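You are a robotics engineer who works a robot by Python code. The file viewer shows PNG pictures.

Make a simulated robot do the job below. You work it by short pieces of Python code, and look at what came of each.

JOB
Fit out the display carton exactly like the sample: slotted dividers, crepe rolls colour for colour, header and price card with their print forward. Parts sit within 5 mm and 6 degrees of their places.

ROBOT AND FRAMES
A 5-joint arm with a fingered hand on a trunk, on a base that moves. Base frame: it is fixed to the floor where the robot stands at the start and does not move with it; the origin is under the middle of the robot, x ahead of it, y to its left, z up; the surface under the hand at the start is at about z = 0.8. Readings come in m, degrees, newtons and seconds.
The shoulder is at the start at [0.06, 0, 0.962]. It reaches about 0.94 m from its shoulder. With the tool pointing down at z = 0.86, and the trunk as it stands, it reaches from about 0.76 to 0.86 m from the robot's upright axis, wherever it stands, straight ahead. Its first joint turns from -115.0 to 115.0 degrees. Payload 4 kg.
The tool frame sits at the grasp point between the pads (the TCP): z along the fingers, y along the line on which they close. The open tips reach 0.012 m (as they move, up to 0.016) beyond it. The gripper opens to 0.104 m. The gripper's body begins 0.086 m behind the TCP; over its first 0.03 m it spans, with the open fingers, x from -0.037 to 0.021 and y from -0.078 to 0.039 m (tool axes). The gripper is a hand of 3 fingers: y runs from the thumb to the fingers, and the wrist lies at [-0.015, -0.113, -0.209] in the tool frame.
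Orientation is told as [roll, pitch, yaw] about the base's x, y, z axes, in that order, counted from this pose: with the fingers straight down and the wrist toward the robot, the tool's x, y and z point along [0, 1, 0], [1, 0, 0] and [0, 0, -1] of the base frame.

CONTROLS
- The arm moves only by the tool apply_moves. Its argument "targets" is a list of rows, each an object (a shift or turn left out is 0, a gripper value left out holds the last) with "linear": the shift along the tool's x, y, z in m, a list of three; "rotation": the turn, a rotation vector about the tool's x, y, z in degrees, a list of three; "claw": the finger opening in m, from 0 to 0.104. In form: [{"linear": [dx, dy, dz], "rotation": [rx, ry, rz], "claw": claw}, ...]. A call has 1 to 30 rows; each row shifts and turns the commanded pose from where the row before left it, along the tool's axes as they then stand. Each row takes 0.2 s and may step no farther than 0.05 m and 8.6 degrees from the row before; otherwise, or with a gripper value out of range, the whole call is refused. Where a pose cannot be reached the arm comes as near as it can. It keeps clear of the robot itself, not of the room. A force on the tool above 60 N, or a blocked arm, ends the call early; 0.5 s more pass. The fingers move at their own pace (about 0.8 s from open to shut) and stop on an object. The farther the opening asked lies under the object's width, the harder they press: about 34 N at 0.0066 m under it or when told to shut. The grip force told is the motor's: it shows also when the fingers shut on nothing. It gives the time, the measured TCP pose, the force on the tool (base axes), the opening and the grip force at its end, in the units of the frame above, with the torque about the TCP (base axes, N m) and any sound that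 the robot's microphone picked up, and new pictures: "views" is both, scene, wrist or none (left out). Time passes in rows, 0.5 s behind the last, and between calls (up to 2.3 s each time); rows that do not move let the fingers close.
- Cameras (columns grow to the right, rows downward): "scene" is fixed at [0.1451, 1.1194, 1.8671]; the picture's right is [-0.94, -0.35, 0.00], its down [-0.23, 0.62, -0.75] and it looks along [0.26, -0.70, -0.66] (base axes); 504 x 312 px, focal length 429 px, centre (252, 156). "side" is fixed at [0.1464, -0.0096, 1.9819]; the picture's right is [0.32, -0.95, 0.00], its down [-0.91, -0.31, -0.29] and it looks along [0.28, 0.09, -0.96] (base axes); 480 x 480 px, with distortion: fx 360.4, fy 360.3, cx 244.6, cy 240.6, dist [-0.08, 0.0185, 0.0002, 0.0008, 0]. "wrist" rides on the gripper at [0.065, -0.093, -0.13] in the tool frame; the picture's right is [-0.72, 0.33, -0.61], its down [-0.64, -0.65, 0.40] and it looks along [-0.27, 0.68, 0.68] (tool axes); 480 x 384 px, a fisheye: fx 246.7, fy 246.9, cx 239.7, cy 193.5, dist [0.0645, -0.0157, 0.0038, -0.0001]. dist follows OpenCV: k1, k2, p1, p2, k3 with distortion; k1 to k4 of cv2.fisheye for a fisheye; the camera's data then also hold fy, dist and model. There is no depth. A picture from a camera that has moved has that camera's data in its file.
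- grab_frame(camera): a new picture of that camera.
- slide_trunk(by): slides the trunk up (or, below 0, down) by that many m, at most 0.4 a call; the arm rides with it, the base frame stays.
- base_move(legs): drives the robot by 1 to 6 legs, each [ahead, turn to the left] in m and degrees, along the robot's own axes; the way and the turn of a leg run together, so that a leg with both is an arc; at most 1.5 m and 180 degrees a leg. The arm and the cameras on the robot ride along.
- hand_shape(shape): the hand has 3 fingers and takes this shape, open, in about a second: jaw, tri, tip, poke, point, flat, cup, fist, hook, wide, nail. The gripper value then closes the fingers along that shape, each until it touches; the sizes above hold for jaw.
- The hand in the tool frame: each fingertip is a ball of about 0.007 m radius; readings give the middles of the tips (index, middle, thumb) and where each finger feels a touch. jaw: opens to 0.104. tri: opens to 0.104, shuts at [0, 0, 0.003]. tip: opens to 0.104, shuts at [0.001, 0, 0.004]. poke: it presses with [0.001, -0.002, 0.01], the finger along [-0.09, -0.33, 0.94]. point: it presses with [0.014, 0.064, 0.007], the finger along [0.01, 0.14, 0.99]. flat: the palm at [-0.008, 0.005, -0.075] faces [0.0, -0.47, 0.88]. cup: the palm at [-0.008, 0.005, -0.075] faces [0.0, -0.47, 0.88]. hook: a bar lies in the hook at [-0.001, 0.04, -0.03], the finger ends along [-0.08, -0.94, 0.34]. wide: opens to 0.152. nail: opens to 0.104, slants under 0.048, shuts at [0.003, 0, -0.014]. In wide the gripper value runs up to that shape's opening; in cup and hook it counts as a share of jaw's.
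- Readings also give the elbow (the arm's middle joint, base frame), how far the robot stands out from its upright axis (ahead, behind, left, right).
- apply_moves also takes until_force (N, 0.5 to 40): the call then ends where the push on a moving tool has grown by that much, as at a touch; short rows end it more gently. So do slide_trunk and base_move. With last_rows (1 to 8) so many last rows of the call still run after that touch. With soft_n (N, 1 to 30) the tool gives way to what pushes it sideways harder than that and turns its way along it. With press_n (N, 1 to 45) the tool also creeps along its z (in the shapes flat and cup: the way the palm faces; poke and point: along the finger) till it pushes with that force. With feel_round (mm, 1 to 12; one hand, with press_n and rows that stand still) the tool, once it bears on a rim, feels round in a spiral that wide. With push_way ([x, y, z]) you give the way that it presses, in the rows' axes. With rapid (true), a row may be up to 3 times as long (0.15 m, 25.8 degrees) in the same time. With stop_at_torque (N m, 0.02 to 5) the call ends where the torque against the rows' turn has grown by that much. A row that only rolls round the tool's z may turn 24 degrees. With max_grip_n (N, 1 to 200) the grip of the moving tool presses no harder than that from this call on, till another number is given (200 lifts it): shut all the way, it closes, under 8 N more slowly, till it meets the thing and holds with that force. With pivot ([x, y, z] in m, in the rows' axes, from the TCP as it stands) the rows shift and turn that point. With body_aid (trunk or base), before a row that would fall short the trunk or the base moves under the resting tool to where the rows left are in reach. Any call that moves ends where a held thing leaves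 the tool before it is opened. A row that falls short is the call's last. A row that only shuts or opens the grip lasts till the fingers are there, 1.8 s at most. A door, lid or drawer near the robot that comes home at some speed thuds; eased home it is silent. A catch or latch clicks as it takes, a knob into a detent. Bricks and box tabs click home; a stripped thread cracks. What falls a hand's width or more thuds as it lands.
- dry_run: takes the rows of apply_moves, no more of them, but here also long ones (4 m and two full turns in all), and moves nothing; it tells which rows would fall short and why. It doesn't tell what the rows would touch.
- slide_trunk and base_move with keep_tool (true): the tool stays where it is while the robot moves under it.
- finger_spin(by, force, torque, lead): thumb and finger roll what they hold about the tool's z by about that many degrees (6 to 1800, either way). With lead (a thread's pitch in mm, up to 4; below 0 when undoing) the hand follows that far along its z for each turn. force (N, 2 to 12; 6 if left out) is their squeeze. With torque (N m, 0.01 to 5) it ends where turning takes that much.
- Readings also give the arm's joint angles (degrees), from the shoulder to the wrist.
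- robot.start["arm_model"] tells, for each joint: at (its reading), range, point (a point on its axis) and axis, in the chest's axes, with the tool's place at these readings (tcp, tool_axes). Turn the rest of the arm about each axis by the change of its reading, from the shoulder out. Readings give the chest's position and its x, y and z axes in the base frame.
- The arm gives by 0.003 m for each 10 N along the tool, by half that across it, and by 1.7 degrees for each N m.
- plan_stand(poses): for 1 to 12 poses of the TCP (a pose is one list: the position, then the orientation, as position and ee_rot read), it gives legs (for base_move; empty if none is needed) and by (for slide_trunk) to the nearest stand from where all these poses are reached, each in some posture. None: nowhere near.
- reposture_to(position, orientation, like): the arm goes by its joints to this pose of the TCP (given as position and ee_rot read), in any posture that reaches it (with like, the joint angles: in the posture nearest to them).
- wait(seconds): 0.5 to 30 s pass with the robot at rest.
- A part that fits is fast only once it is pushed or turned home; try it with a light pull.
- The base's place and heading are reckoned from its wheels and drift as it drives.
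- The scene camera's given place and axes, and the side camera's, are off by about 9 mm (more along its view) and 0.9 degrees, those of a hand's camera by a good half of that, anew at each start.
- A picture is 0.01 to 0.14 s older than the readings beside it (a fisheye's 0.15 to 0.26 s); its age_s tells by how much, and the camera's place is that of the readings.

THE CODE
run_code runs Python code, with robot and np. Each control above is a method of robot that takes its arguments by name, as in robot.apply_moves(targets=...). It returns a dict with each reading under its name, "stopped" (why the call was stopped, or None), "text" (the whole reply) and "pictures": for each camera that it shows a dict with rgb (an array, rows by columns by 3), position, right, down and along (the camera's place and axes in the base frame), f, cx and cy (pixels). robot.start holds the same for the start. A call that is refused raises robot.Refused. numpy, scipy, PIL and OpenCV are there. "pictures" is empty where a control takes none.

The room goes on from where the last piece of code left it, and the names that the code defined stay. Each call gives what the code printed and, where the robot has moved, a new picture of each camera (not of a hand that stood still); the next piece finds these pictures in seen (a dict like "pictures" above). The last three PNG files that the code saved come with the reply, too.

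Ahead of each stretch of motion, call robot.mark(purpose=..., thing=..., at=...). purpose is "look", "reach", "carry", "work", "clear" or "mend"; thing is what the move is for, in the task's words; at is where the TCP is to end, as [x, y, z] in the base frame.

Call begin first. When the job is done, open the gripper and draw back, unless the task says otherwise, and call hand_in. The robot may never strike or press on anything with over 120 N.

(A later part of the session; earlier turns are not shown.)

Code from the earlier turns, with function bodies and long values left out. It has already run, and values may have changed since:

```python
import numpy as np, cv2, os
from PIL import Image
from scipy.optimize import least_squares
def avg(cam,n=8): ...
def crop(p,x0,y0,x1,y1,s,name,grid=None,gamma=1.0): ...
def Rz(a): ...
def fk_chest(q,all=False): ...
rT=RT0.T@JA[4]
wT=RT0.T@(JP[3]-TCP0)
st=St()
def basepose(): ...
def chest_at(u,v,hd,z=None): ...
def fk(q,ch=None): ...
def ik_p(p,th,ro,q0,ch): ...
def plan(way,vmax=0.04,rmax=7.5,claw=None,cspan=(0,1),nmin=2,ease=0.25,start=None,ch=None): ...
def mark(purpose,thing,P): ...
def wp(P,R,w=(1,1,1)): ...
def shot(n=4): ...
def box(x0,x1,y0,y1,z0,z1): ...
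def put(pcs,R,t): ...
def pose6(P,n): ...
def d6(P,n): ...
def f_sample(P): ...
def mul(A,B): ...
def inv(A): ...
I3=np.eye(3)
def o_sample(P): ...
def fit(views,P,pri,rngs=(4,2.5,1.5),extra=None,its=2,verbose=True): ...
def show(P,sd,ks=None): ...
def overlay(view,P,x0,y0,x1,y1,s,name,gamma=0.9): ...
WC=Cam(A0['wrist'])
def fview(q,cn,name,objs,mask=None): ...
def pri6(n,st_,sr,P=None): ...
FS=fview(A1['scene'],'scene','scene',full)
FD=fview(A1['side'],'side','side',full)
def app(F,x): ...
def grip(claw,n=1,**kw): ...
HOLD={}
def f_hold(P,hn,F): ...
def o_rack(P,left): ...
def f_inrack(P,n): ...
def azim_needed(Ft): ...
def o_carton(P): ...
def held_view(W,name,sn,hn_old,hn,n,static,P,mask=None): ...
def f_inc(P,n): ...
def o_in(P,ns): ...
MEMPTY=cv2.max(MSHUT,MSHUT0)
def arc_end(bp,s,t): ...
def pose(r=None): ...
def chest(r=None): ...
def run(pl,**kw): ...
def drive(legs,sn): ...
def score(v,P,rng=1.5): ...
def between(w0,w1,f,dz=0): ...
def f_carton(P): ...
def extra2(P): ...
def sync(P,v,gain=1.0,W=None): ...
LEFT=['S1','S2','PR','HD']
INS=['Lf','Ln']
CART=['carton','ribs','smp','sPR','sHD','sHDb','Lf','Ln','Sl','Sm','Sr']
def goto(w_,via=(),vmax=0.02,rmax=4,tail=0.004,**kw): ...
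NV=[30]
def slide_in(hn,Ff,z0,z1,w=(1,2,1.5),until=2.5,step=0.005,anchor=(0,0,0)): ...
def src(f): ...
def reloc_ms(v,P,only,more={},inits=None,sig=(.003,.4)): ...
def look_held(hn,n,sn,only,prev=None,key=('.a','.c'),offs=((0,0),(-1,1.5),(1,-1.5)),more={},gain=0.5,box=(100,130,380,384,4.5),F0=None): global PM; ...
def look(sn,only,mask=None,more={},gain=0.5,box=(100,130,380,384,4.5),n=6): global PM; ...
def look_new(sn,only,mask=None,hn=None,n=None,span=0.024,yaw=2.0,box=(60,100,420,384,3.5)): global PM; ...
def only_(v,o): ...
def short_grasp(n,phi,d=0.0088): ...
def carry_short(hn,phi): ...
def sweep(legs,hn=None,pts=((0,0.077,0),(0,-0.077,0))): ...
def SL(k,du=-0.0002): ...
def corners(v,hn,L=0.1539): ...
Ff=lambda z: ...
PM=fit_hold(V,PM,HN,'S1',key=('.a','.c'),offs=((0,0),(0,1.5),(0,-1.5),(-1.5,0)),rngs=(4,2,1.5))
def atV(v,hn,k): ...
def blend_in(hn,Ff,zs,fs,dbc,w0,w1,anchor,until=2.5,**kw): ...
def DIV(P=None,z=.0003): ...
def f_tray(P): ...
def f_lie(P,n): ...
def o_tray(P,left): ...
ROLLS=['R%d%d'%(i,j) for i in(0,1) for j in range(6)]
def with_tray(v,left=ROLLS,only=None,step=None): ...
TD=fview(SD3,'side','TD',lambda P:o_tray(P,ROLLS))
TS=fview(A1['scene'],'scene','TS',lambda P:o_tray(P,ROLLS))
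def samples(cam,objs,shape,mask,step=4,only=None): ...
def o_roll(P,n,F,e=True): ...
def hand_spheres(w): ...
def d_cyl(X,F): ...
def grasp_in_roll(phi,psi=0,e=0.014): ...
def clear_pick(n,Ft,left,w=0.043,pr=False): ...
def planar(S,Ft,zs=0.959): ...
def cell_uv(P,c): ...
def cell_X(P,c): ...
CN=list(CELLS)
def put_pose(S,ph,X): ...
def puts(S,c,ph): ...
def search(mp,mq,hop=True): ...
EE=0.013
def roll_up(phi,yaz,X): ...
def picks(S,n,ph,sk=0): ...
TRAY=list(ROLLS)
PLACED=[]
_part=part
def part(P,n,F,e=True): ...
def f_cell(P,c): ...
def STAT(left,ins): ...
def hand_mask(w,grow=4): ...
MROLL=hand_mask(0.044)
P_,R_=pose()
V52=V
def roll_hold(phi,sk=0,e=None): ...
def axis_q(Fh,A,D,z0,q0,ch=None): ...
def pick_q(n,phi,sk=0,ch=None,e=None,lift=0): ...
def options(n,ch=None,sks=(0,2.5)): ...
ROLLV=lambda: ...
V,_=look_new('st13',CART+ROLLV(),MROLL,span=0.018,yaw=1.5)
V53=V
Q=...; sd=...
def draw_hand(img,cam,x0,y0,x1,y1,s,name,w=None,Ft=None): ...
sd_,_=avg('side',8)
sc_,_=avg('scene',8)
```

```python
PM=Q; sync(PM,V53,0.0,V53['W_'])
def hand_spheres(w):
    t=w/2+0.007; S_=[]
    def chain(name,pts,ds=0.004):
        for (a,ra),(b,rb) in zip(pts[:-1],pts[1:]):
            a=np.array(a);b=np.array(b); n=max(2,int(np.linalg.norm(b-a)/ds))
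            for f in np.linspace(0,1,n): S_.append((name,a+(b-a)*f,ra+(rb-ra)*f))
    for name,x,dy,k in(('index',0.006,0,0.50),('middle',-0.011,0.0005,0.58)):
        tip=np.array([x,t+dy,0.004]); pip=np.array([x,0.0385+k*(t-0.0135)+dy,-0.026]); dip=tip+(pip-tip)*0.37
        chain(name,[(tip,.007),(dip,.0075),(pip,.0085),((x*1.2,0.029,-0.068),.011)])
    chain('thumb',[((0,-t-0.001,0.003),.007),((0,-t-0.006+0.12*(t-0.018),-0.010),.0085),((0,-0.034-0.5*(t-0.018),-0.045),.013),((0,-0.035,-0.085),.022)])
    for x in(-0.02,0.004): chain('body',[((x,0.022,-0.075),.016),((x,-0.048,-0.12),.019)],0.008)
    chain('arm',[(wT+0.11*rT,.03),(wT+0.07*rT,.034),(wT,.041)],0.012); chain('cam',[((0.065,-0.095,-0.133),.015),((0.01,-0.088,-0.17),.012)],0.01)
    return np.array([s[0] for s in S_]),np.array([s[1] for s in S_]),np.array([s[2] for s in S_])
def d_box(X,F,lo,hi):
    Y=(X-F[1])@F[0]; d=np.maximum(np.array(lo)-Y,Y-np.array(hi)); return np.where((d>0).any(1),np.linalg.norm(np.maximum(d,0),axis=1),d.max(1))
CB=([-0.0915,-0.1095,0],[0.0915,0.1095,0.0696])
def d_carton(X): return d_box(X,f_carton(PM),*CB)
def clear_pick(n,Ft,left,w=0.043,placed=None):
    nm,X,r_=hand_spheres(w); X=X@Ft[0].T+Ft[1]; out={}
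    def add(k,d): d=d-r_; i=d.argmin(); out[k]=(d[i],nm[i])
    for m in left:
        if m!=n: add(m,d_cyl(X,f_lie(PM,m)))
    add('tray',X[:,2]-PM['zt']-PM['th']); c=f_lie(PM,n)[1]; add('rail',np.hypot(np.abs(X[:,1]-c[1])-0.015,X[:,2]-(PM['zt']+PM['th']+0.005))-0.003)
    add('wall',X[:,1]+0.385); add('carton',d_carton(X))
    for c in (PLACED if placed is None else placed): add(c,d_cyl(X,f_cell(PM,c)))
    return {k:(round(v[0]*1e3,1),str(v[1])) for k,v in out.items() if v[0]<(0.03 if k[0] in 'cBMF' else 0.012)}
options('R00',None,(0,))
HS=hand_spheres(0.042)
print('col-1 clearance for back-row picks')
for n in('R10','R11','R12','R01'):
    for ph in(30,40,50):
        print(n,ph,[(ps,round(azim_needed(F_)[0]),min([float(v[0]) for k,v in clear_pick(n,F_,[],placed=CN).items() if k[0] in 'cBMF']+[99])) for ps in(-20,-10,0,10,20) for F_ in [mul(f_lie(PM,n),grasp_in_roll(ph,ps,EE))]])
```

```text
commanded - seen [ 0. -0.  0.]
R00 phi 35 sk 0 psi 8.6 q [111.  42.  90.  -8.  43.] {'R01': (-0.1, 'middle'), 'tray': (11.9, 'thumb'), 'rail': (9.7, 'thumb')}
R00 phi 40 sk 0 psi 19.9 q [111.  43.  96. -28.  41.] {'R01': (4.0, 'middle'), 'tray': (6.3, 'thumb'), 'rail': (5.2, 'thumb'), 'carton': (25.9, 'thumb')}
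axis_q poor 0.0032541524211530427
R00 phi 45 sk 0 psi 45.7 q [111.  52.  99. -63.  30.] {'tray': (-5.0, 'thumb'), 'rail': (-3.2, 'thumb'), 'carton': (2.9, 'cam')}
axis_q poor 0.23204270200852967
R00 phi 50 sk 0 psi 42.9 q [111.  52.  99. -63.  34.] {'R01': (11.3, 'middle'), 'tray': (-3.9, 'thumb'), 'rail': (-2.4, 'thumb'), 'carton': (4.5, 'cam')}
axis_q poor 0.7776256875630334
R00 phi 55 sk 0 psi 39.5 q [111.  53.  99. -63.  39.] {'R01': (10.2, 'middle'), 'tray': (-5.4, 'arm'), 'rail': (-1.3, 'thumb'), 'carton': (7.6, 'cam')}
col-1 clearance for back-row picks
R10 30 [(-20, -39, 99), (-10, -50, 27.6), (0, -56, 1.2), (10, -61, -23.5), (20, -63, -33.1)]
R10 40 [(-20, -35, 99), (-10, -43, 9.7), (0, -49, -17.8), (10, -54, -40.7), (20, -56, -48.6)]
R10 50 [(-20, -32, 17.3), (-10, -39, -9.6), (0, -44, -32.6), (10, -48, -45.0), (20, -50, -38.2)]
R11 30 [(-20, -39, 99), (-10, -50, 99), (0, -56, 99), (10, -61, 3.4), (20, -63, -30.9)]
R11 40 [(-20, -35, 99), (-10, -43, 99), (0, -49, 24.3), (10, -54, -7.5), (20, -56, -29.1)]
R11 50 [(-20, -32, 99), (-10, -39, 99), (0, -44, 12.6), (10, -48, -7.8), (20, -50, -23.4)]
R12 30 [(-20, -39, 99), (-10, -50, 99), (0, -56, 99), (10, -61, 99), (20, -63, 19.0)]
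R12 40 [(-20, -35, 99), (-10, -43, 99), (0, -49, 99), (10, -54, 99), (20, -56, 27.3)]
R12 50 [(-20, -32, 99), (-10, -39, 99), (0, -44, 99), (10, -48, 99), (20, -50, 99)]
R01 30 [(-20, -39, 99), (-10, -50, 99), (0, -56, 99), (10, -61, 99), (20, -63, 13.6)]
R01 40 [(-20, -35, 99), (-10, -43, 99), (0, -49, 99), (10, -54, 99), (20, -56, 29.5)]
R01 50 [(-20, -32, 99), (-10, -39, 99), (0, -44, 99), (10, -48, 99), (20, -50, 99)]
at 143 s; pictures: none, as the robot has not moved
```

```python
def obstacles(X,skip=()):
    o={m:d_cyl(X,f_lie(PM,m)) for m in TRAY if m not in skip}
    o.update({c:d_cyl(X,f_cell(PM,c)) for c in PLACED if c not in skip})
    if 'carton' not in skip: o['carton']=d_carton(X)
    if 'tray' not in skip: o['tray']=d_box(X,f_tray(PM),[-0.193,-0.186,-1],[0.194,0.186,PM['th']])
    o['table']=d_box(X,(I3,np.zeros(3)),[0.298,-0.37,0.75],[0.92,0.76,PM['zt']]); o['wall']=X[:,1]+0.385
    o['sample']=d_box(X,f_sample(PM),[-0.092,-0.11,0],[0.092,0.11,0.156]); o['sHD']=d_box(X,f_sample(PM),[0.08,-0.105,0],[0.092,0.105,0.246])
    for n,H in(('PR',0.094),('HD',0.247)):
        if n in LEFT: o[n]=d_box(X,f_inrack(PM,n),[-0.003,-0.104,0],[0.003,0.104,H])
        if n in INS and n not in skip: o['in'+n]=d_box(X,f_inc(PM,n),[-0.002,-0.104,0],[0.002,0.104,H-0.005])
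    return o
RZS=np.linspace(0,0.149,9); RING=np.array([[0.019*np.cos(a_),0.019*np.sin(a_),z_] for z_ in RZS for a_ in np.arange(8)*np.pi/4])
def check(pl,hn=None,skip=(),lim=0.02,rng=None):
    poses,claws,J=pl; best={}; prev=pose()
    for i,((p,R),cl,q) in enumerate(zip(poses,claws,J)):
        if rng and not rng[0]<=i<len(poses)+rng[1]: continue
        nm,X,r_=hand_spheres(0.038 if hn else (st.claw if cl is None else cl)); X=X@R.T+p
        c,Rc=chest(); el=c+Rc@fk_chest(q,True)[2][2]; wr=p+R@wT; X=np.vstack([X,[wr+(el-wr)*f for f in(.15,.3,.5,.75,1)]]); r_=np.r_[r_,[.042,.045,.05,.055,.06]]; nm=np.r_[nm,['fore']*5]
        if hn: F=f_hold(PM,hn,(R,p)); X=np.vstack([X,RING@F[0].T+F[1]]); r_=np.r_[r_,np.zeros(len(RING))]; nm=np.r_[nm,['roll']*len(RING)]
        for k,d in obstacles(X,skip).items():
            d=d-r_; j=d.argmin()
            if d[j]<best.get(k,(lim,))[0]: best[k]=(d[j],str(nm[j]),i)
    J=np.array(J); print('  rows',len(poses),'q min',np.round(J.min(0)),'max',np.round(J.max(0),1),{k:(round(float(v[0])*1e3,1),)+v[1:] for k,v in best.items()})
    return min([v[0] for v in best.values()]+[lim])
def near(w_,d):
    p=w_[0]+np.array(d,float); return p,ik_p(p,w_[1][1:4].sum(),w_[1][4],w_[1],chest())[0]
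def with_tail(way,w_,d,**kw):
    """path through way to w_+d, then two slow rows to w_"""
    poses,claws,J=plan(list(way)+[near(w_,d)],**kw)
    for f in(0.4,0.0):
        p,q=near(w_,np.array(d)*f); poses.append((p,fk(q)[1])); claws.append(claws[-1]); J.append(q)
    return poses,claws,J
n,ph,sk='R00',38.5,0
q,ps,Fg=pick_q(n,ph,sk); upd_=f_lie(PM,n)[0]@Rz(ps)@[1,0,0]; print(ps,q,upd_)
wg=(Fg[1],q); wh=near(wg,upd_*0.034)
mid=between((pose()[0],st.q),wh,0.65,0.022)
pl=with_tail([mid],wh,upd_*0.006,vmax=0.03,rmax=6,claw=0.045,cspan=(0,0.7)); check(pl)
```

```text
15.968932088048042 [111.2547  42.7123  94.2716 -21.1057  41.7317] [-0.0008  0.2751  0.9614]
  rows 9 q min [106.  18.  96. -18.  42.] max [110.8  38.2 111.3  -3.6  56.4] {'R00': (14.7, 'middle', 8)}
at 143 s; pictures: none, as the robot has not moved
```

```python
r=run(pl)
SN='st13'
def look_tray(n,box=(130,150,340,330,6)):
    v=look(SN,ROLLV()+['carton'],mask=MROLL,more={n+'.u':(0,.001),n+'.v':(0,.0004)},box=box)
    Ft=v['tool'](PM); F=mul(inv(f_lie(PM,n)),Ft); print('tool in roll',np.round(F[1]*1e3,1)); return v
V=look_tray('R00')
```

```text
t 144.6 | stop - | P [0.373  0.0009 0.8672] F [-0.3  1.4 -0.2] grip 0.044 0.0 q [110.7  38.3  95.9 -18.5  41.8]
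   err mm [ 1.6 -0.1 -1. ] deg [ 0.07 -0.1   0.06] rows 9
reloc [0.59, 0.59, 0.59, 0.59, 0.59, 0.59, 0.55]
v54.x 0.0012(0.0001), v54.y -0.0004(0.0000), v54.z -0.0068(0.0001), v54.a 0.2765(0.0156), v54.b 0.2075(0.0240), v54.c -0.2360(0.0149), R00.u -0.0005(0.0001), R00.v -0.0001(0.0001)
hand vs plan [1.6 1.5 0.5] [ 0.14 -0.2   0.46]
  commanded - seen [-0.6 -0.   0.2]
tool in roll [ 36.6  11.9 133.9]
at 145 s; pictures: scene, wrist, side, c.png
```

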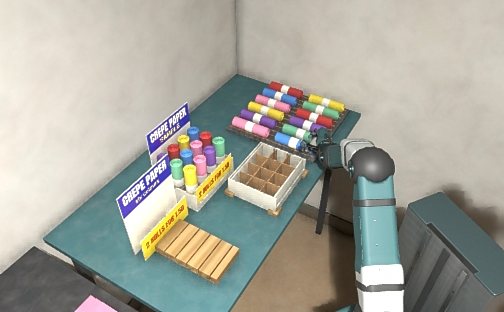

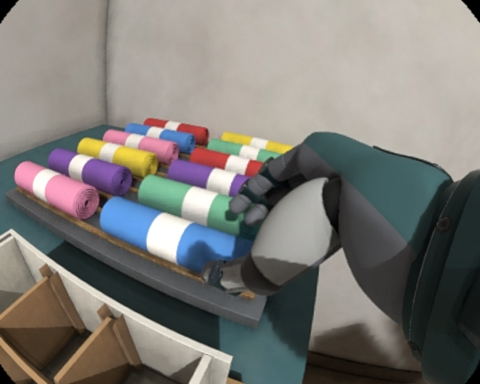

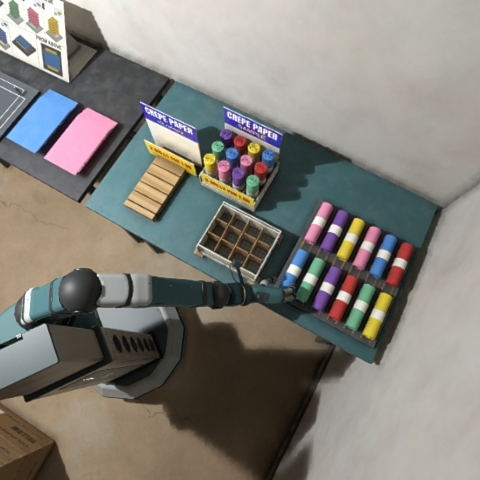

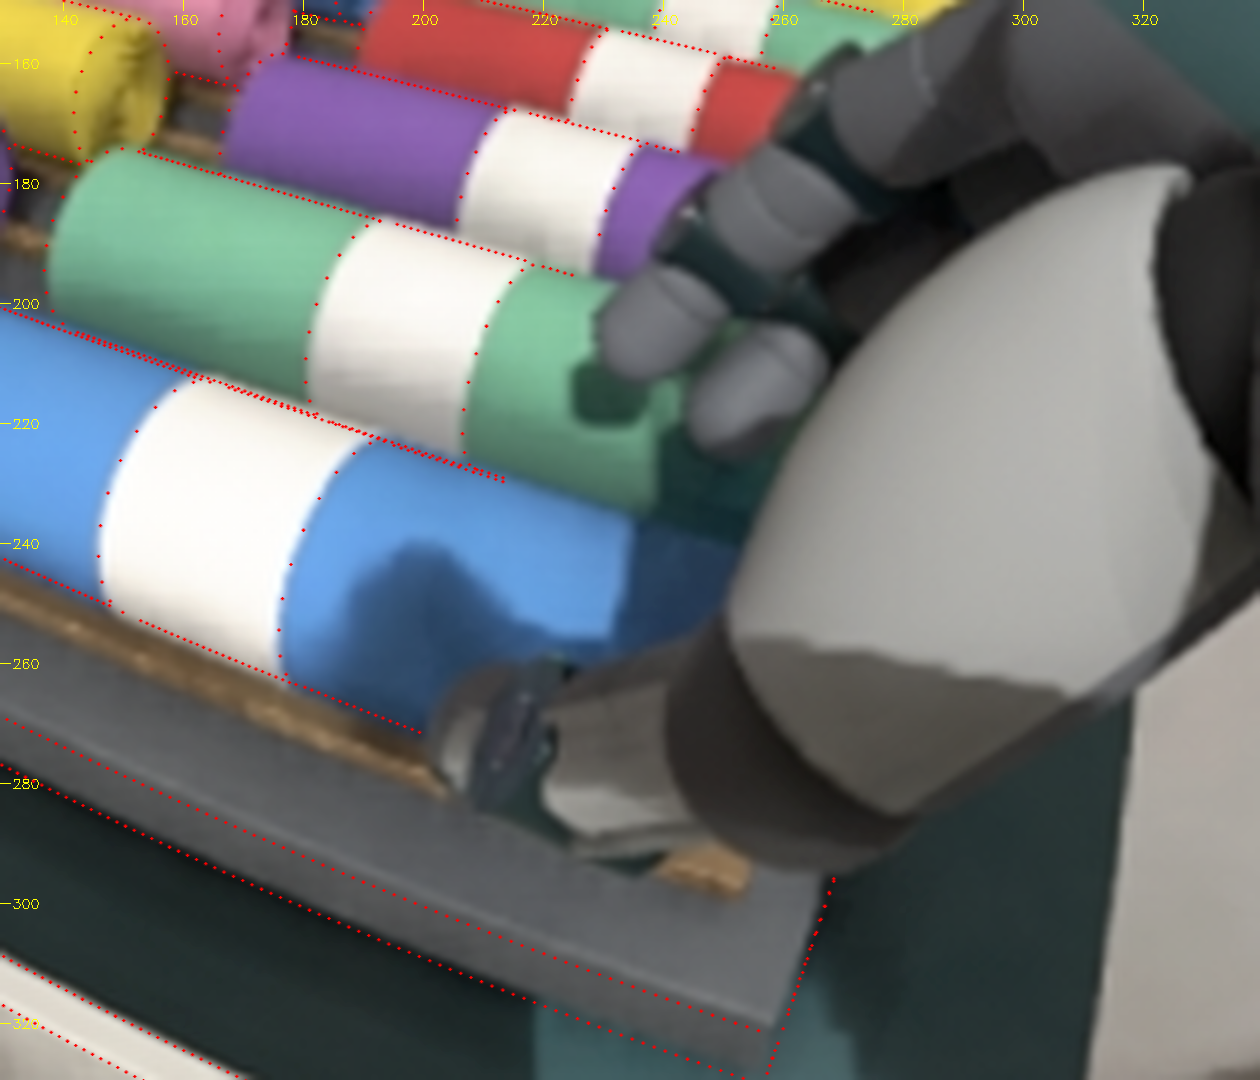

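```python
V54=V
ALLN=CART+ROLLV()
vs=[TD,TS,only_(V52,ALLN),only_(V53,ALLN),only_(V54,ALLN)]
pri=dict(tu=(PM['tu'],.003),tv=(PM['tv'],.003),tyaw=(PM['tyaw'],.5),tdu=(.191,.003),tp=(.0602,.001),tz=(PM['tz'],.003),tlu=(PM['tlu'],.004),tlv=(PM['tlv'],.004),th=(.0125,.003),bw=(.031,.002),rl=(.149,.002),rr=(.019,.001))
for v in vs[2:]: pri.update(pri6(v['name'],.002,.3,PM))
pri.update(pri6('side',.001,.05,PM)); pri.update(pri6('scene',.001,.05,PM)); pri['t.x']=(0,.003); pri['t.y']=(0,.003)
def o_tray(P,left):
    o=[('tray',put([box(-P['tlu']/2,P['tlu']/2,-P['tlv']/2,P['tlv']/2,0,P['th'])],*mul(f_tray(P),pose6(P,'t'))),True)]
    for n in left: o+=o_roll(P,n,f_lie(P,n))
    return o
Q=dict(PM); Q['R00.u']=0;Q['R00.v']=0
Q,sd=fit(vs,Q,{k:v for k,v in pri.items() if not k.startswith(('side','scene'))},rngs=(2.5,1.5,1.5)); show(Q,sd); print([round(score(v,Q),2) for v in vs])
overlay(vs[4],Q,0,110,300,384,4.2,'c.png');
```

```text
TD n 563 / 579 med|r| 0.17
TS n 456 / 506 med|r| 0.24
v52 n 1123 / 1199 med|r| 0.13
v53 n 1452 / 1551 med|r| 0.11
v54 n 1094 / 1150 med|r| 0.18
tu 0.5290(0.0001), tv -0.1598(0.0001), tyaw 0.1087(0.0148), tdu 0.1910(0.0001), tp 0.0602(0.0000), tz 0.0344(0.0001), tlu 0.3862(0.0003), tlv 0.3698(0.0003), th 0.0110(0.0001), bw 0.0307(0.0001), rl 0.1482(0.0001), rr 0.0190(0.0000), v52.x -0.0028(0.0001), v52.y 0.0015(0.0000), v52.z 0.0027(0.0001), v52.a -0.1339(0.0147), v52.b 0.0782(0.0238), v52.c -0.0364(0.0095), v53.x 0.0003(0.0001), v53.y -0.0002(0.0000), v53.z -0.0053(0.0001), v53.a 0.1037(0.0156), v53.b 0.1322(0.0217), v53.c 0.0322(0.0109), v54.x 0.0016(0.0000), v54.y -0.0004(0.0000), v54.z -0.0060(0.0001), v54.a 0.1740(0.0168), v54.b 0.1141(0.0195), v54.c -0.1723(0.0150), t.x 0.0022(0.0002), t.y -0.0004(0.0002)
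[0.69, 0.53, 0.72, 0.74, 0.68]
at 145 s; pictures: c.png
```

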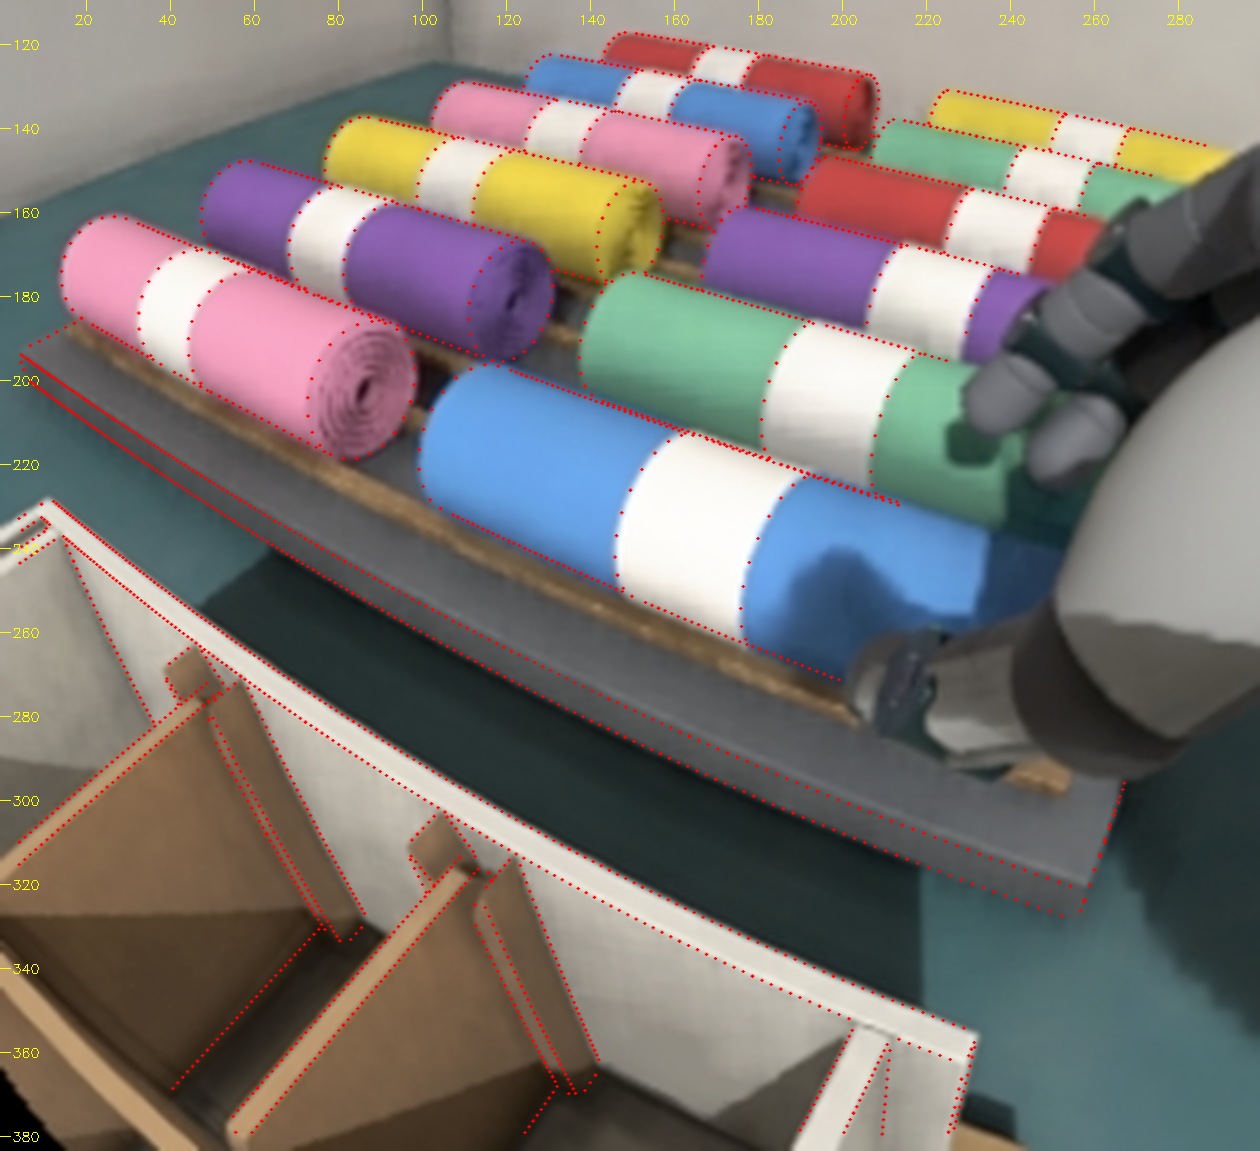

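```python
PM=Q; sync(PM,V54,0.0,V54['W_'])
def descend_grip(n,ph,sk,along='x',N=10,claw=None):
    q,ps,Fg=pick_q(n,ph,sk); wg=(Fg[1],q); P_=pose()[0]
    d=f_lie(PM,n)[0]@Rz(ps)@[1,0,0] if along=='x' else along
    L=(P_-wg[0])@d; print('psi',round(ps,1),'q',np.round(q,1),'dist',round(L*1e3,1),'side',np.round((P_-wg[0]-L*d)*1e3,1))
    poses=[];J=[]
    for i,l in enumerate([L-0.004]+list(np.linspace(L-0.004,0.004,5)[1:])+[0.001,0]):
        f=0.3 if i==0 else 0; p=wg[0]+l*d+f*(P_-wg[0]-L*d); qq=q+f*(st.q-q); qq=ik_p(p,qq[1:4].sum(),qq[4],qq,chest())[0]; poses.append((p,fk(qq)[1])); J.append(qq)
    r=run((poses,[claw]*len(poses),J),until_force=3)
    if r['stopped'] or 'touch' in r: print('CONTACT'); return False
    r=grip(0.0,max_grip_n=N); return True
ok=descend_grip(n,ph,sk)
```

```text
commanded - seen [-0.6 -0.   0.2]
psi 15.0 q [111.4  42.9  93.7 -19.9  42.3] dist 35.1 side [ 1.1  2.  -0.5]
t 146.7 | stop stopped in row 6: the force on the tool changed by as much a | P [ 0.3705 -0.0082  0.8431] F [0.  1.5 0.2] grip 0.0439 0.1 q [111.4  41.9  93.8 -19.2  42. ]
   touch [None, [-0.0137, 0.0473, -0.0013], None]
   err mm [-1.6  0.5  7.8] deg [-0.21  0.1  -0.22] rows 7
CONTACT
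at 147 s; pictures: scene, wrist, side
```

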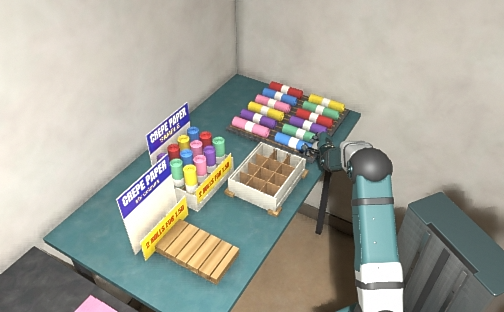

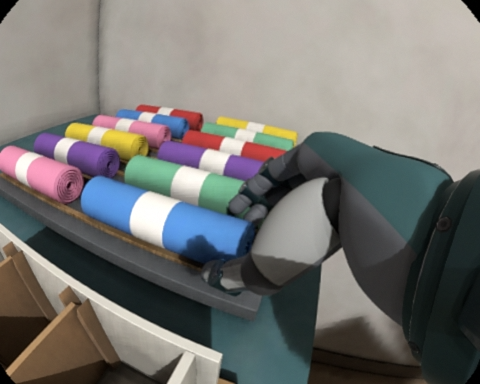

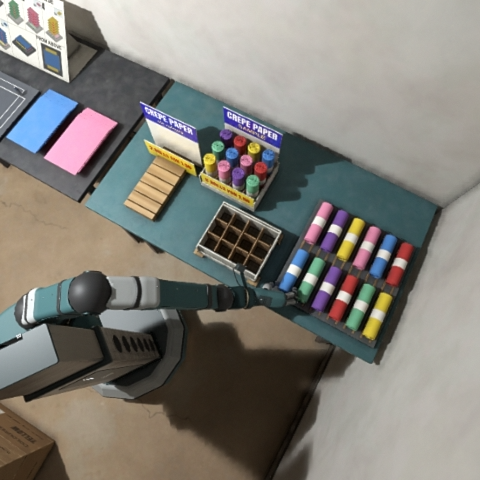

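```python
print(st.r['fingertips'],st.r['touch'])
V=look(SN,ROLLV()+['carton'],mask=MROLL,more={'R00.u':(0,.001),'R00.v':(0,.0005),'R01.u':(0,.001),'R01.v':(0,.001)},box=None,gain=1.0); V55=V
Ft=V['tool'](PM); F=mul(inv(f_lie(PM,'R00')),Ft); print('tool in roll',np.round(F[1]*1e3,1))
for p in [[-0.0137,0.0473,-0.0013]]+st.r['fingertips']: print(np.round(app(F,p)*1e3,1), 'to R01',d_cyl(app(Ft,p)[None],f_lie(PM,'R01'))*1e3)
im=crop(np.clip(V['img'],0,255).astype(np.uint8),190,140,330,300,8,None,10,0.7)
nm,X,r_=hand_spheres(0.044); o=WC.adj(d6(PM,'wc'))
for p,c_ in [(x,(255,0,0)) for x in X[np.isin(nm,['index','thumb'])]]+[(x,(255,255,0)) for x in X[nm=='middle']]+[(np.array([-0.0137,0.0473,-0.0013]),(255,0,255))]:
    u,v=o.proj(p[None])[0]; cv2.circle(im,(int((u-190)*8),int((v-140)*8)),3,c_,-1)
Image.fromarray(im).save('c.png')
```

```text
[[0.006, 0.0306, 0.0038], [-0.0108, 0.0279, 0.0044], [0.0002, -0.0303, 0.0025]] [None, [-0.0137, 0.0473, -0.0013], None]
reloc [0.68, 0.67, 0.67, 0.67, 0.68, 0.66, 0.67]
v55.x -0.0000(0.0001), v55.y 0.0009(0.0000), v55.z -0.0039(0.0001), v55.a 0.0966(0.0157), v55.b 0.0575(0.0201), v55.c -0.1693(0.0160), R00.u -0.0000(0.0001), R00.v -0.0002(0.0001), R01.u 0.0002(0.0001), R01.v -0.0005(0.0002)
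hand vs plan [-1.  -1.9 -2.3] [-0.1  -0.06 -0.11]
  commanded - seen [ 0. -0.  0.]
tool in roll [  8.9  -0.5 136.8]
[ 14.1 -48.1 148.3] to R01 [0.2626]
[ 17.7 -29.8 129.7] to R01 [16.4504]
[  6.4 -30.  142.5] to R01 [12.1405]
[ -0.8  28.3 135.1] to R01 [69.8131]
at 147 s; pictures: c.png
```

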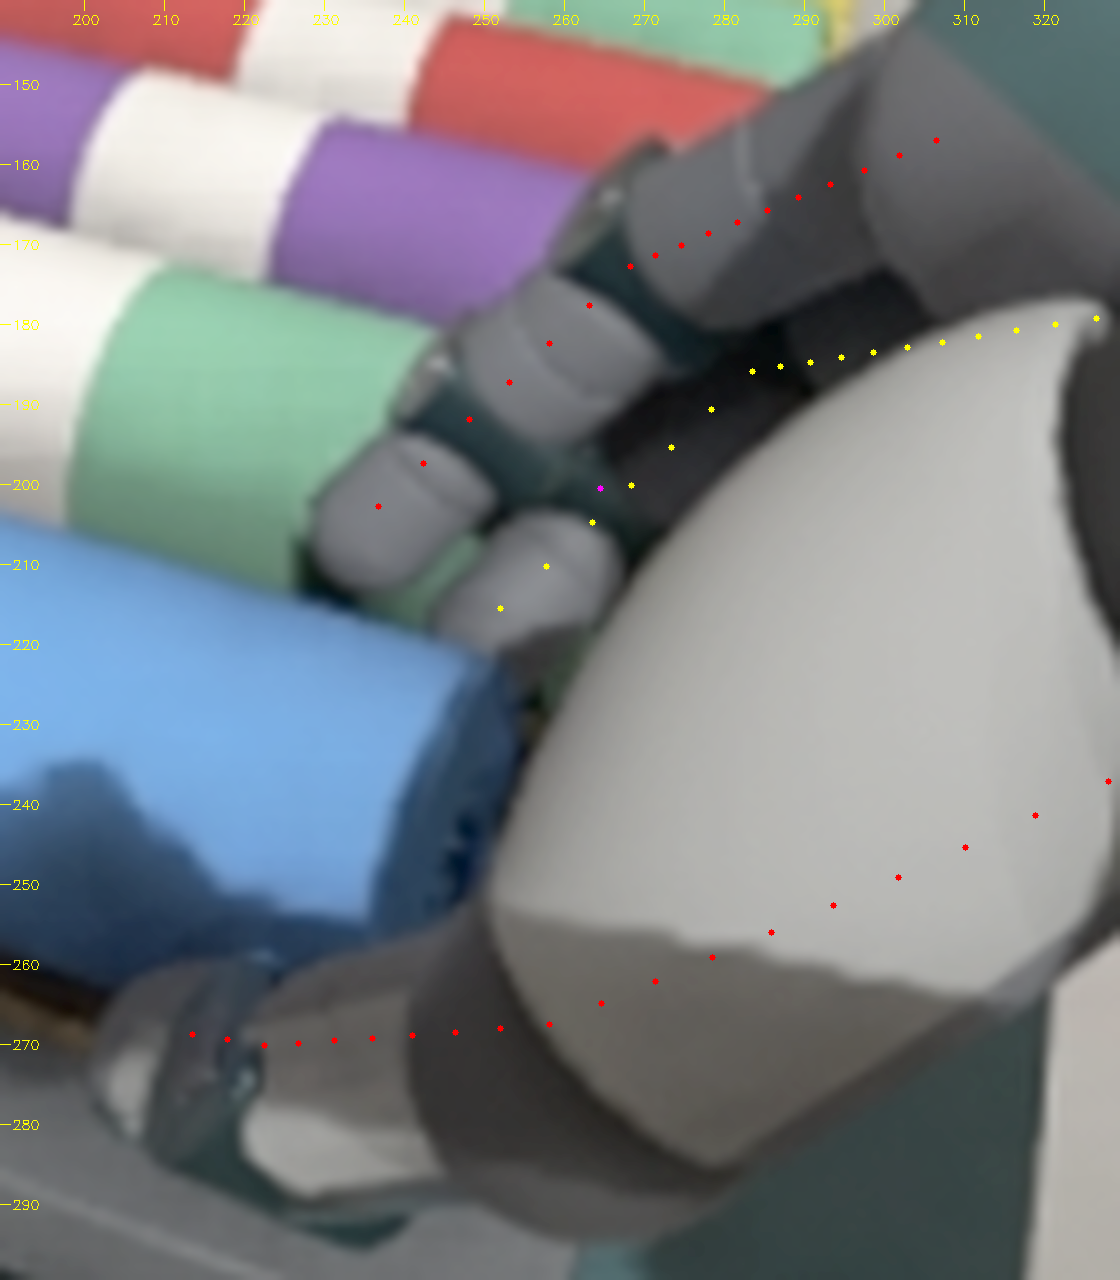

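```python
from scipy.optimize import brentq
def hand_spheres(w):
    t=w/2+0.007; S_=[]
    def chain(name,pts,ds=0.004):
        for (a,ra),(b,rb) in zip(pts[:-1],pts[1:]):
            a=np.array(a);b=np.array(b); n=max(2,int(np.linalg.norm(b-a)/ds))
            for f in np.linspace(0,1,n): S_.append((name,a+(b-a)*f,ra+(rb-ra)*f))
    tip=np.array([0.006,t+0.0005,0.004]); chain('index',[(tip,.007),(tip+[0,0.009,-0.011],.0075),((0.006,0.0385+0.5*(t-0.0135),-0.026),.0085),((0.007,0.029,-0.068),.011)])
    tip=np.array([-0.011,t+0.0005,0.004]); chain('middle',[(tip,.007),(tip+[0,0.013,-0.0096],.0078),((-0.011,0.0415+0.58*(t-0.0135),-0.027),.0085),((-0.013,0.029,-0.068),.011)])
    chain('thumb',[((0,-t-0.001,0.003),.007),((0,-t-0.006+0.12*(t-0.018),-0.010),.0085),((0,-0.034-0.5*(t-0.018),-0.045),.013),((0,-0.035,-0.085),.022)])
    for x in(-0.02,0.004): chain('body',[((x,0.022,-0.075),.016),((x,-0.048,-0.12),.019)],0.008)
    chain('arm',[(wT+0.11*rT,.03),(wT+0.07*rT,.034),(wT,.041)],0.012); chain('cam',[((0.065,-0.095,-0.133),.015),((0.01,-0.088,-0.17),.012)],0.01)
    return np.array([s[0] for s in S_]),np.array([s[1] for s in S_]),np.array([s[2] for s in S_])
PM['R00.u']=PM['R00.v']=0
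ph=brentq(lambda p:pick_q('R00',p,0,e=0.014)[1]-22.5,36,43); q,ps,Fg=pick_q('R00',ph,0,e=0.014,lift=0.001)
print(ph,q,clear_pick('R00',Fg,TRAY,0.041)); wg=(Fg[1],q); print(np.round((wg[0]-pose()[0])*1e3,1))
pl=plan([between((pose()[0],st.q),near(wg,[0,0.0005,0.005]),1),wg],vmax=0.003,rmax=2.5,claw=0.040,cspan=(0,0.6))
mark('mend','blue crepe roll',wg[0])
r=run(pl,until_force=3)
if not r['stopped']: r=grip(0.0,max_grip_n=10)
```

```text
41.450823802959434 [111.0809  43.8251  97.0423 -31.8916  40.2871] {'R01': (np.float64(1.8), 'middle'), 'tray': (np.float64(7.6), 'thumb'), 'rail': (np.float64(5.0), 'thumb'), 'carton': (np.float64(24.3), 'thumb')}
[ 2.5  1.9 -4.7]
t 148.3 | stop - | P [ 0.3738 -0.0085  0.8368] F [-0.8 -0.7  0.5] grip 0.0417 0.1 q [111.1  43.8  97.1 -32.1  40.7]
   touch [None, [-0.0111, 0.0214, 0.0032], None]
   err mm [ 0.7 -0.2  0.7] deg [ 0.1  -0.42 -0.23] rows 7
t 149.4 | stop - | P [ 0.3736 -0.0089  0.8367] F [ 0.6 -0.3  0.9] grip 0.0352 10.4 q [111.1  43.8  97.  -32.1  40.7]
   mean force [0.09, -0.87, 0.81]
   touch [[0.0048, 0.0203, 0.0057], [-0.0108, 0.02, 0.0024], [0.0003, -0.0177, 0.0035]]
   tips [[0.0069, 0.0251, 0.0044], [-0.0113, 0.0253, 0.0039], [0.0004, -0.0238, 0.0017]]
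at 149 s; pictures: scene, wrist, side
```

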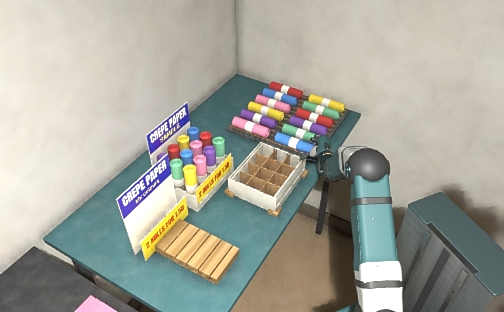

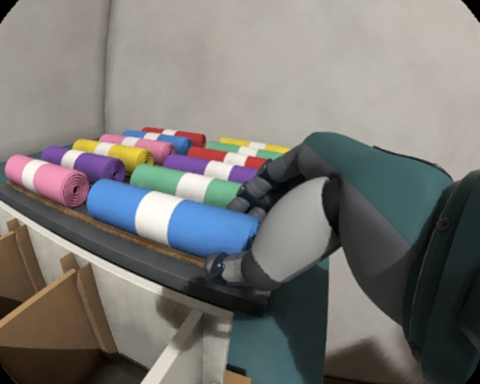

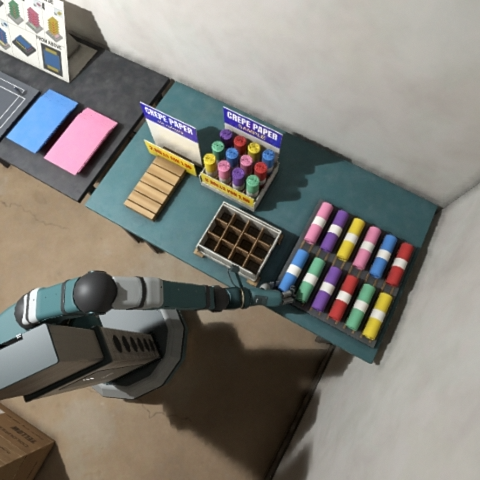

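```python
def new_hold(hn,ph,sk,e=None):
    HOLD[hn]=roll_hold(ph,sk,e)
    for kk in('.x','.y','.z','.a','.b','.c'): PM[hn+kk]=0.0
def fit_roll(v,P,hn,offs=((0,0),),sig=([.002,.0015,.003],[4,6,0]),more={}):
    vv=dict(v); vv['only']=['RH','RHb']; vv['step']=3; best=[]
    stat=[(a,b,False) for a,b,c in v['objs'](P) if a not in('RH','RHb')]
    vv['objs']=lambda P:part(P,'RH',f_hold(P,hn,v['tool'](P)))+stat
    for o in offs:
        Q=dict(P); Q[hn+'.a']+=o[0]; Q[hn+'.b']+=o[1]
        Q,sd=fit([vv],Q,pri6(hn,sig[0],sig[1],Q),rngs=(5,3,1.5),verbose=False); best.append((score(vv,Q),o,Q,sd))
        if best[-1][0]>0.62: break
    best.sort(key=lambda b:-b[0]); print('hold',[(round(b[0],2),b[1]) for b in best]); show(best[0][2],best[0][3]); v['hscore']=best[0][0]; return best[0][2]
ROFF=((0,0),(0,-3),(0,3),(3,0),(-3,0),(0,-6),(0,6),(3,3),(-3,3),(3,-3),(-3,-3),(0,10),(0,-10))
def look_roll(hn,only,box=(40,120,330,340,4.4),gain=0.5,cell=None):
    global PM
    W=shot(6); name='v%d'%NV[0]; NV[0]+=1; hn2=hn.split('_')[0]+'_'+name
    v=held_view(W,name,SN,hn,hn2,'RH',STAT(list(LEFT),list(INS)),PM,MROLL); v['W_']=W
    PM=fit_roll(v,PM,hn2,ROFF); PM=reloc_ms(v,PM,only)
    if v['score']>0.5: sync(PM,v,gain,W)
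    else: print('NOT SYNCED')
    overlay(v,PM,*box,'c.png')
    if cell:
        F=mul(inv(f_cell(PM,cell)),f_hold(PM,hn2,v['tool'](PM))); print('bottom vs cell',np.round(F[1]*1e3,1),'top',np.round(app(F,[0,0,PM['rl']])*1e3,1))
    return v,hn2
new_hold('hR00',ph,0,0.014); TRAY.remove('R00')
mark('carry','blue crepe roll',cell_X(PM,'B1')+[0,0,0.135])
w_=(pose()[0],st.q)
r=run(plan([near(w_,[0,0.006,0.02]),near(w_,[0,0.012,0.05])],vmax=0.02))
V,HN=look_roll('hR00',ROLLV()+CART)
```

```text
t 150.6 | stop - | P [0.3721 0.0045 0.8842] F [-0.6 -0.7 -1.2] grip 0.0343 9.5 q [110.5  36.9  99.8 -27.8  40.3]
   touch [[0.0053, 0.0203, 0.0054], [-0.0095, 0.0207, 0.0026], [-0.0005, -0.0191, 0.0026]]
   err mm [-1.1  0.8 -1.9] deg [ 0.2   0.05 -0.05] rows 4
hold [(0.77, (0, 3)), (0.3, (0, 0)), (0.21, (0, -3))]
hR00_v56.x 0.0029(0.0004), hR00_v56.y 0.0034(0.0003), hR00_v56.z 0.0028(0.0003), hR00_v56.a -0.2095(0.1166), hR00_v56.b 5.5531(0.1475)
reloc [0.36, 0.68, 0.68, 0.36, 0.68, 0.36, 0.46]
v56.x 0.0004(0.0000), v56.y -0.0003(0.0000), v56.z -0.0029(0.0001), v56.a 0.0010(0.0117), v56.b -0.0555(0.0183), v56.c -0.0586(0.0136)
hand vs plan [-0.3  2.  -2.8] [ 0.16  0.12 -0.03]
  commanded - seen [ 0.6 -0.5  1. ]
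at 151 s; pictures: scene, wrist, side, c.png
```

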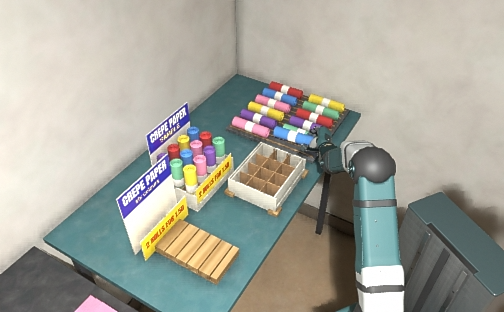

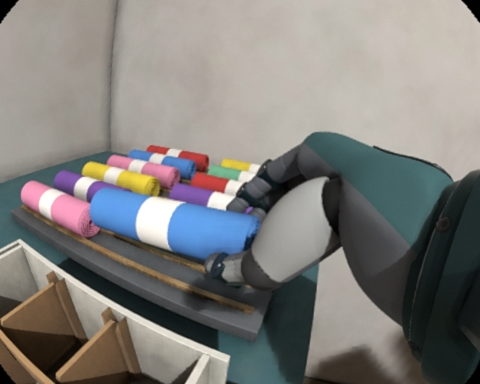

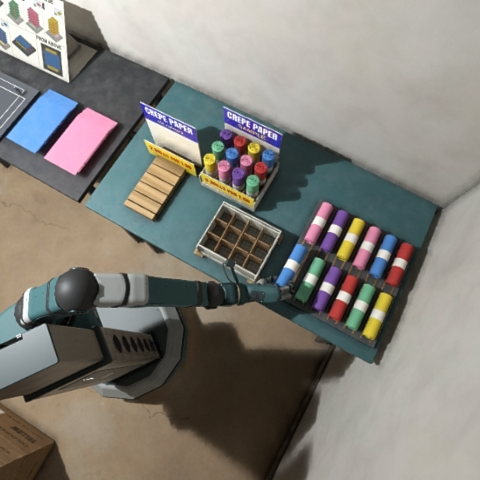

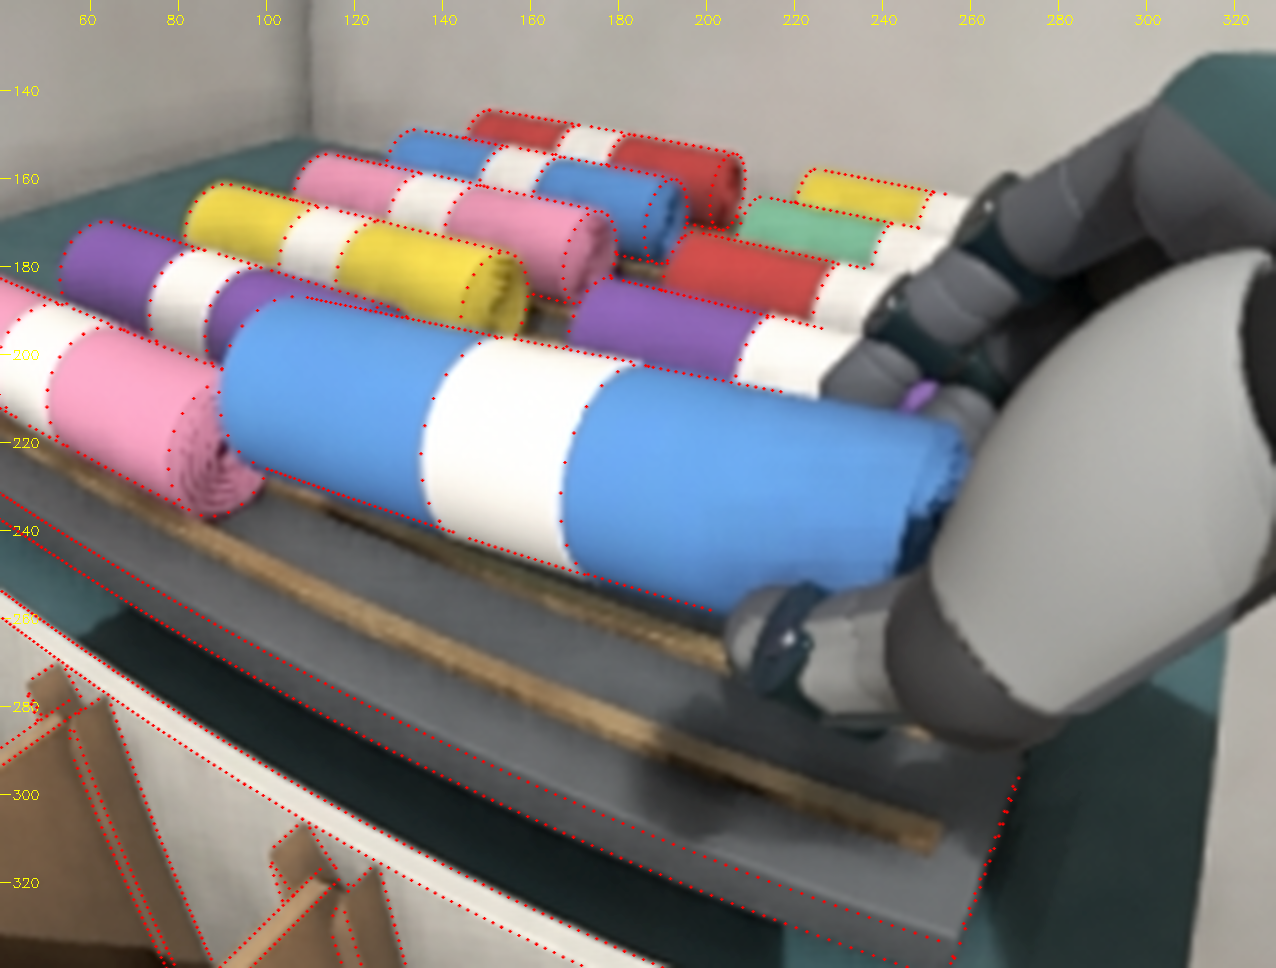

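```python
def arm_mask(cam,shape,w=None):
    p,R=pose(); nm,X,r_=hand_spheres(w or 0.04); X=X@R.T+p; c,Rc=chest(); J=[c+Rc@x for x in fk_chest(st.q,True)[2]]
    X=np.vstack([X,[J[3]+(J[2]-J[3])*f for f in np.linspace(0,1,14)],[J[2]+(J[1]-J[2])*f for f in np.linspace(0,1,10)]]); r_=np.r_[r_,np.linspace(.043,.07,14),np.full(10,.07)]
    m=np.zeros(shape[:2],np.uint8); uv=cam.proj(X); rad=r_/((X-cam.c)@cam.R[:,2])*cam.f
    for (u,v),a_ in zip(uv,rad): cv2.circle(m,(int(u),int(v)),int(a_+2.5),1,-1)
    return m
def fixed_views(objs,n=8,w=None):
    out=[]
    for cn in('scene','side'):
        q,_=avg(cn,n); v=fview(q,cn,cn+'_now',objs); v['mask']=arm_mask(v['cam'](PM),q['f32'].shape,w); v['step']=2; out.append(v)
    return out
def held_only(v,hn,P):
    stat=[(a,b,False) for a,b,c in v['objs'](P) if a not in('RH','RHb')]
    def objs(P):
        Q=P if 'hr' not in P else {**{k:P[k] for k in('rl','bw')},'rr':P['hr']}
        return o_roll(Q,'RH',f_hold(P,hn,v['tool'](P)))+stat
    return objs
PM['hr']=0.019
ob=held_only(V,HN,PM); vw=dict(V); vw.update(objs=ob,only=['RH','RHb'],step=3); fv=fixed_views(ob)
for vs_ in([vw],fv,[vw]+fv):
    pri={**pri6(HN,[.003,.003,.003],[3,6,0]),'hr':(.019,.001),'rl':(PM['rl'],.002)}
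    Q,sd=fit(vs_,PM,pri,rngs=(2,1.5)); show(Q,sd); print(np.round(f_hold(Q,HN,V['tool'](Q))[1]*1e3,1))
overlay(fv[0],Q,255,110,335,170,14,'a.png'); overlay(fv[1],Q,255,230,335,310,12,'b.png');
```

```text
v56 n 108 / 108 med|r| 0.16
hR00_v56.x 0.0007(0.0015), hR00_v56.y 0.0019(0.0010), hR00_v56.z 0.0011(0.0009), hR00_v56.a 0.0846(0.2783), hR00_v56.b 5.3351(0.3805), hr 0.0193(0.0001), rl 0.1489(0.0010)
[505.1   3.3 868.1]
scene_now n 38 / 40 med|r| 0.21
side_now n 52 / 68 med|r| 0.11
hR00_v56.x 0.0023(0.0011), hR00_v56.y 0.0016(0.0005), hR00_v56.z 0.0010(0.0004), hR00_v56.a 0.7434(0.3586), hR00_v56.b 4.2996(0.6857), hr 0.0183(0.0003), rl 0.1476(0.0010)
[505.5   5.9 871.4]
v56 n 108 / 108 med|r| 0.17
scene_now n 37 / 40 med|r| 0.3
side_now n 53 / 67 med|r| 0.26
hR00_v56.x 0.0001(0.0004), hR00_v56.y 0.0015(0.0003), hR00_v56.z 0.0008(0.0004), hR00_v56.a 0.2126(0.1534), hR00_v56.b 5.1771(0.2070), hr 0.0193(0.0001), rl 0.1488(0.0007)
[505.5   3.1 867.9]
at 151 s; pictures: a.png, b.png
```

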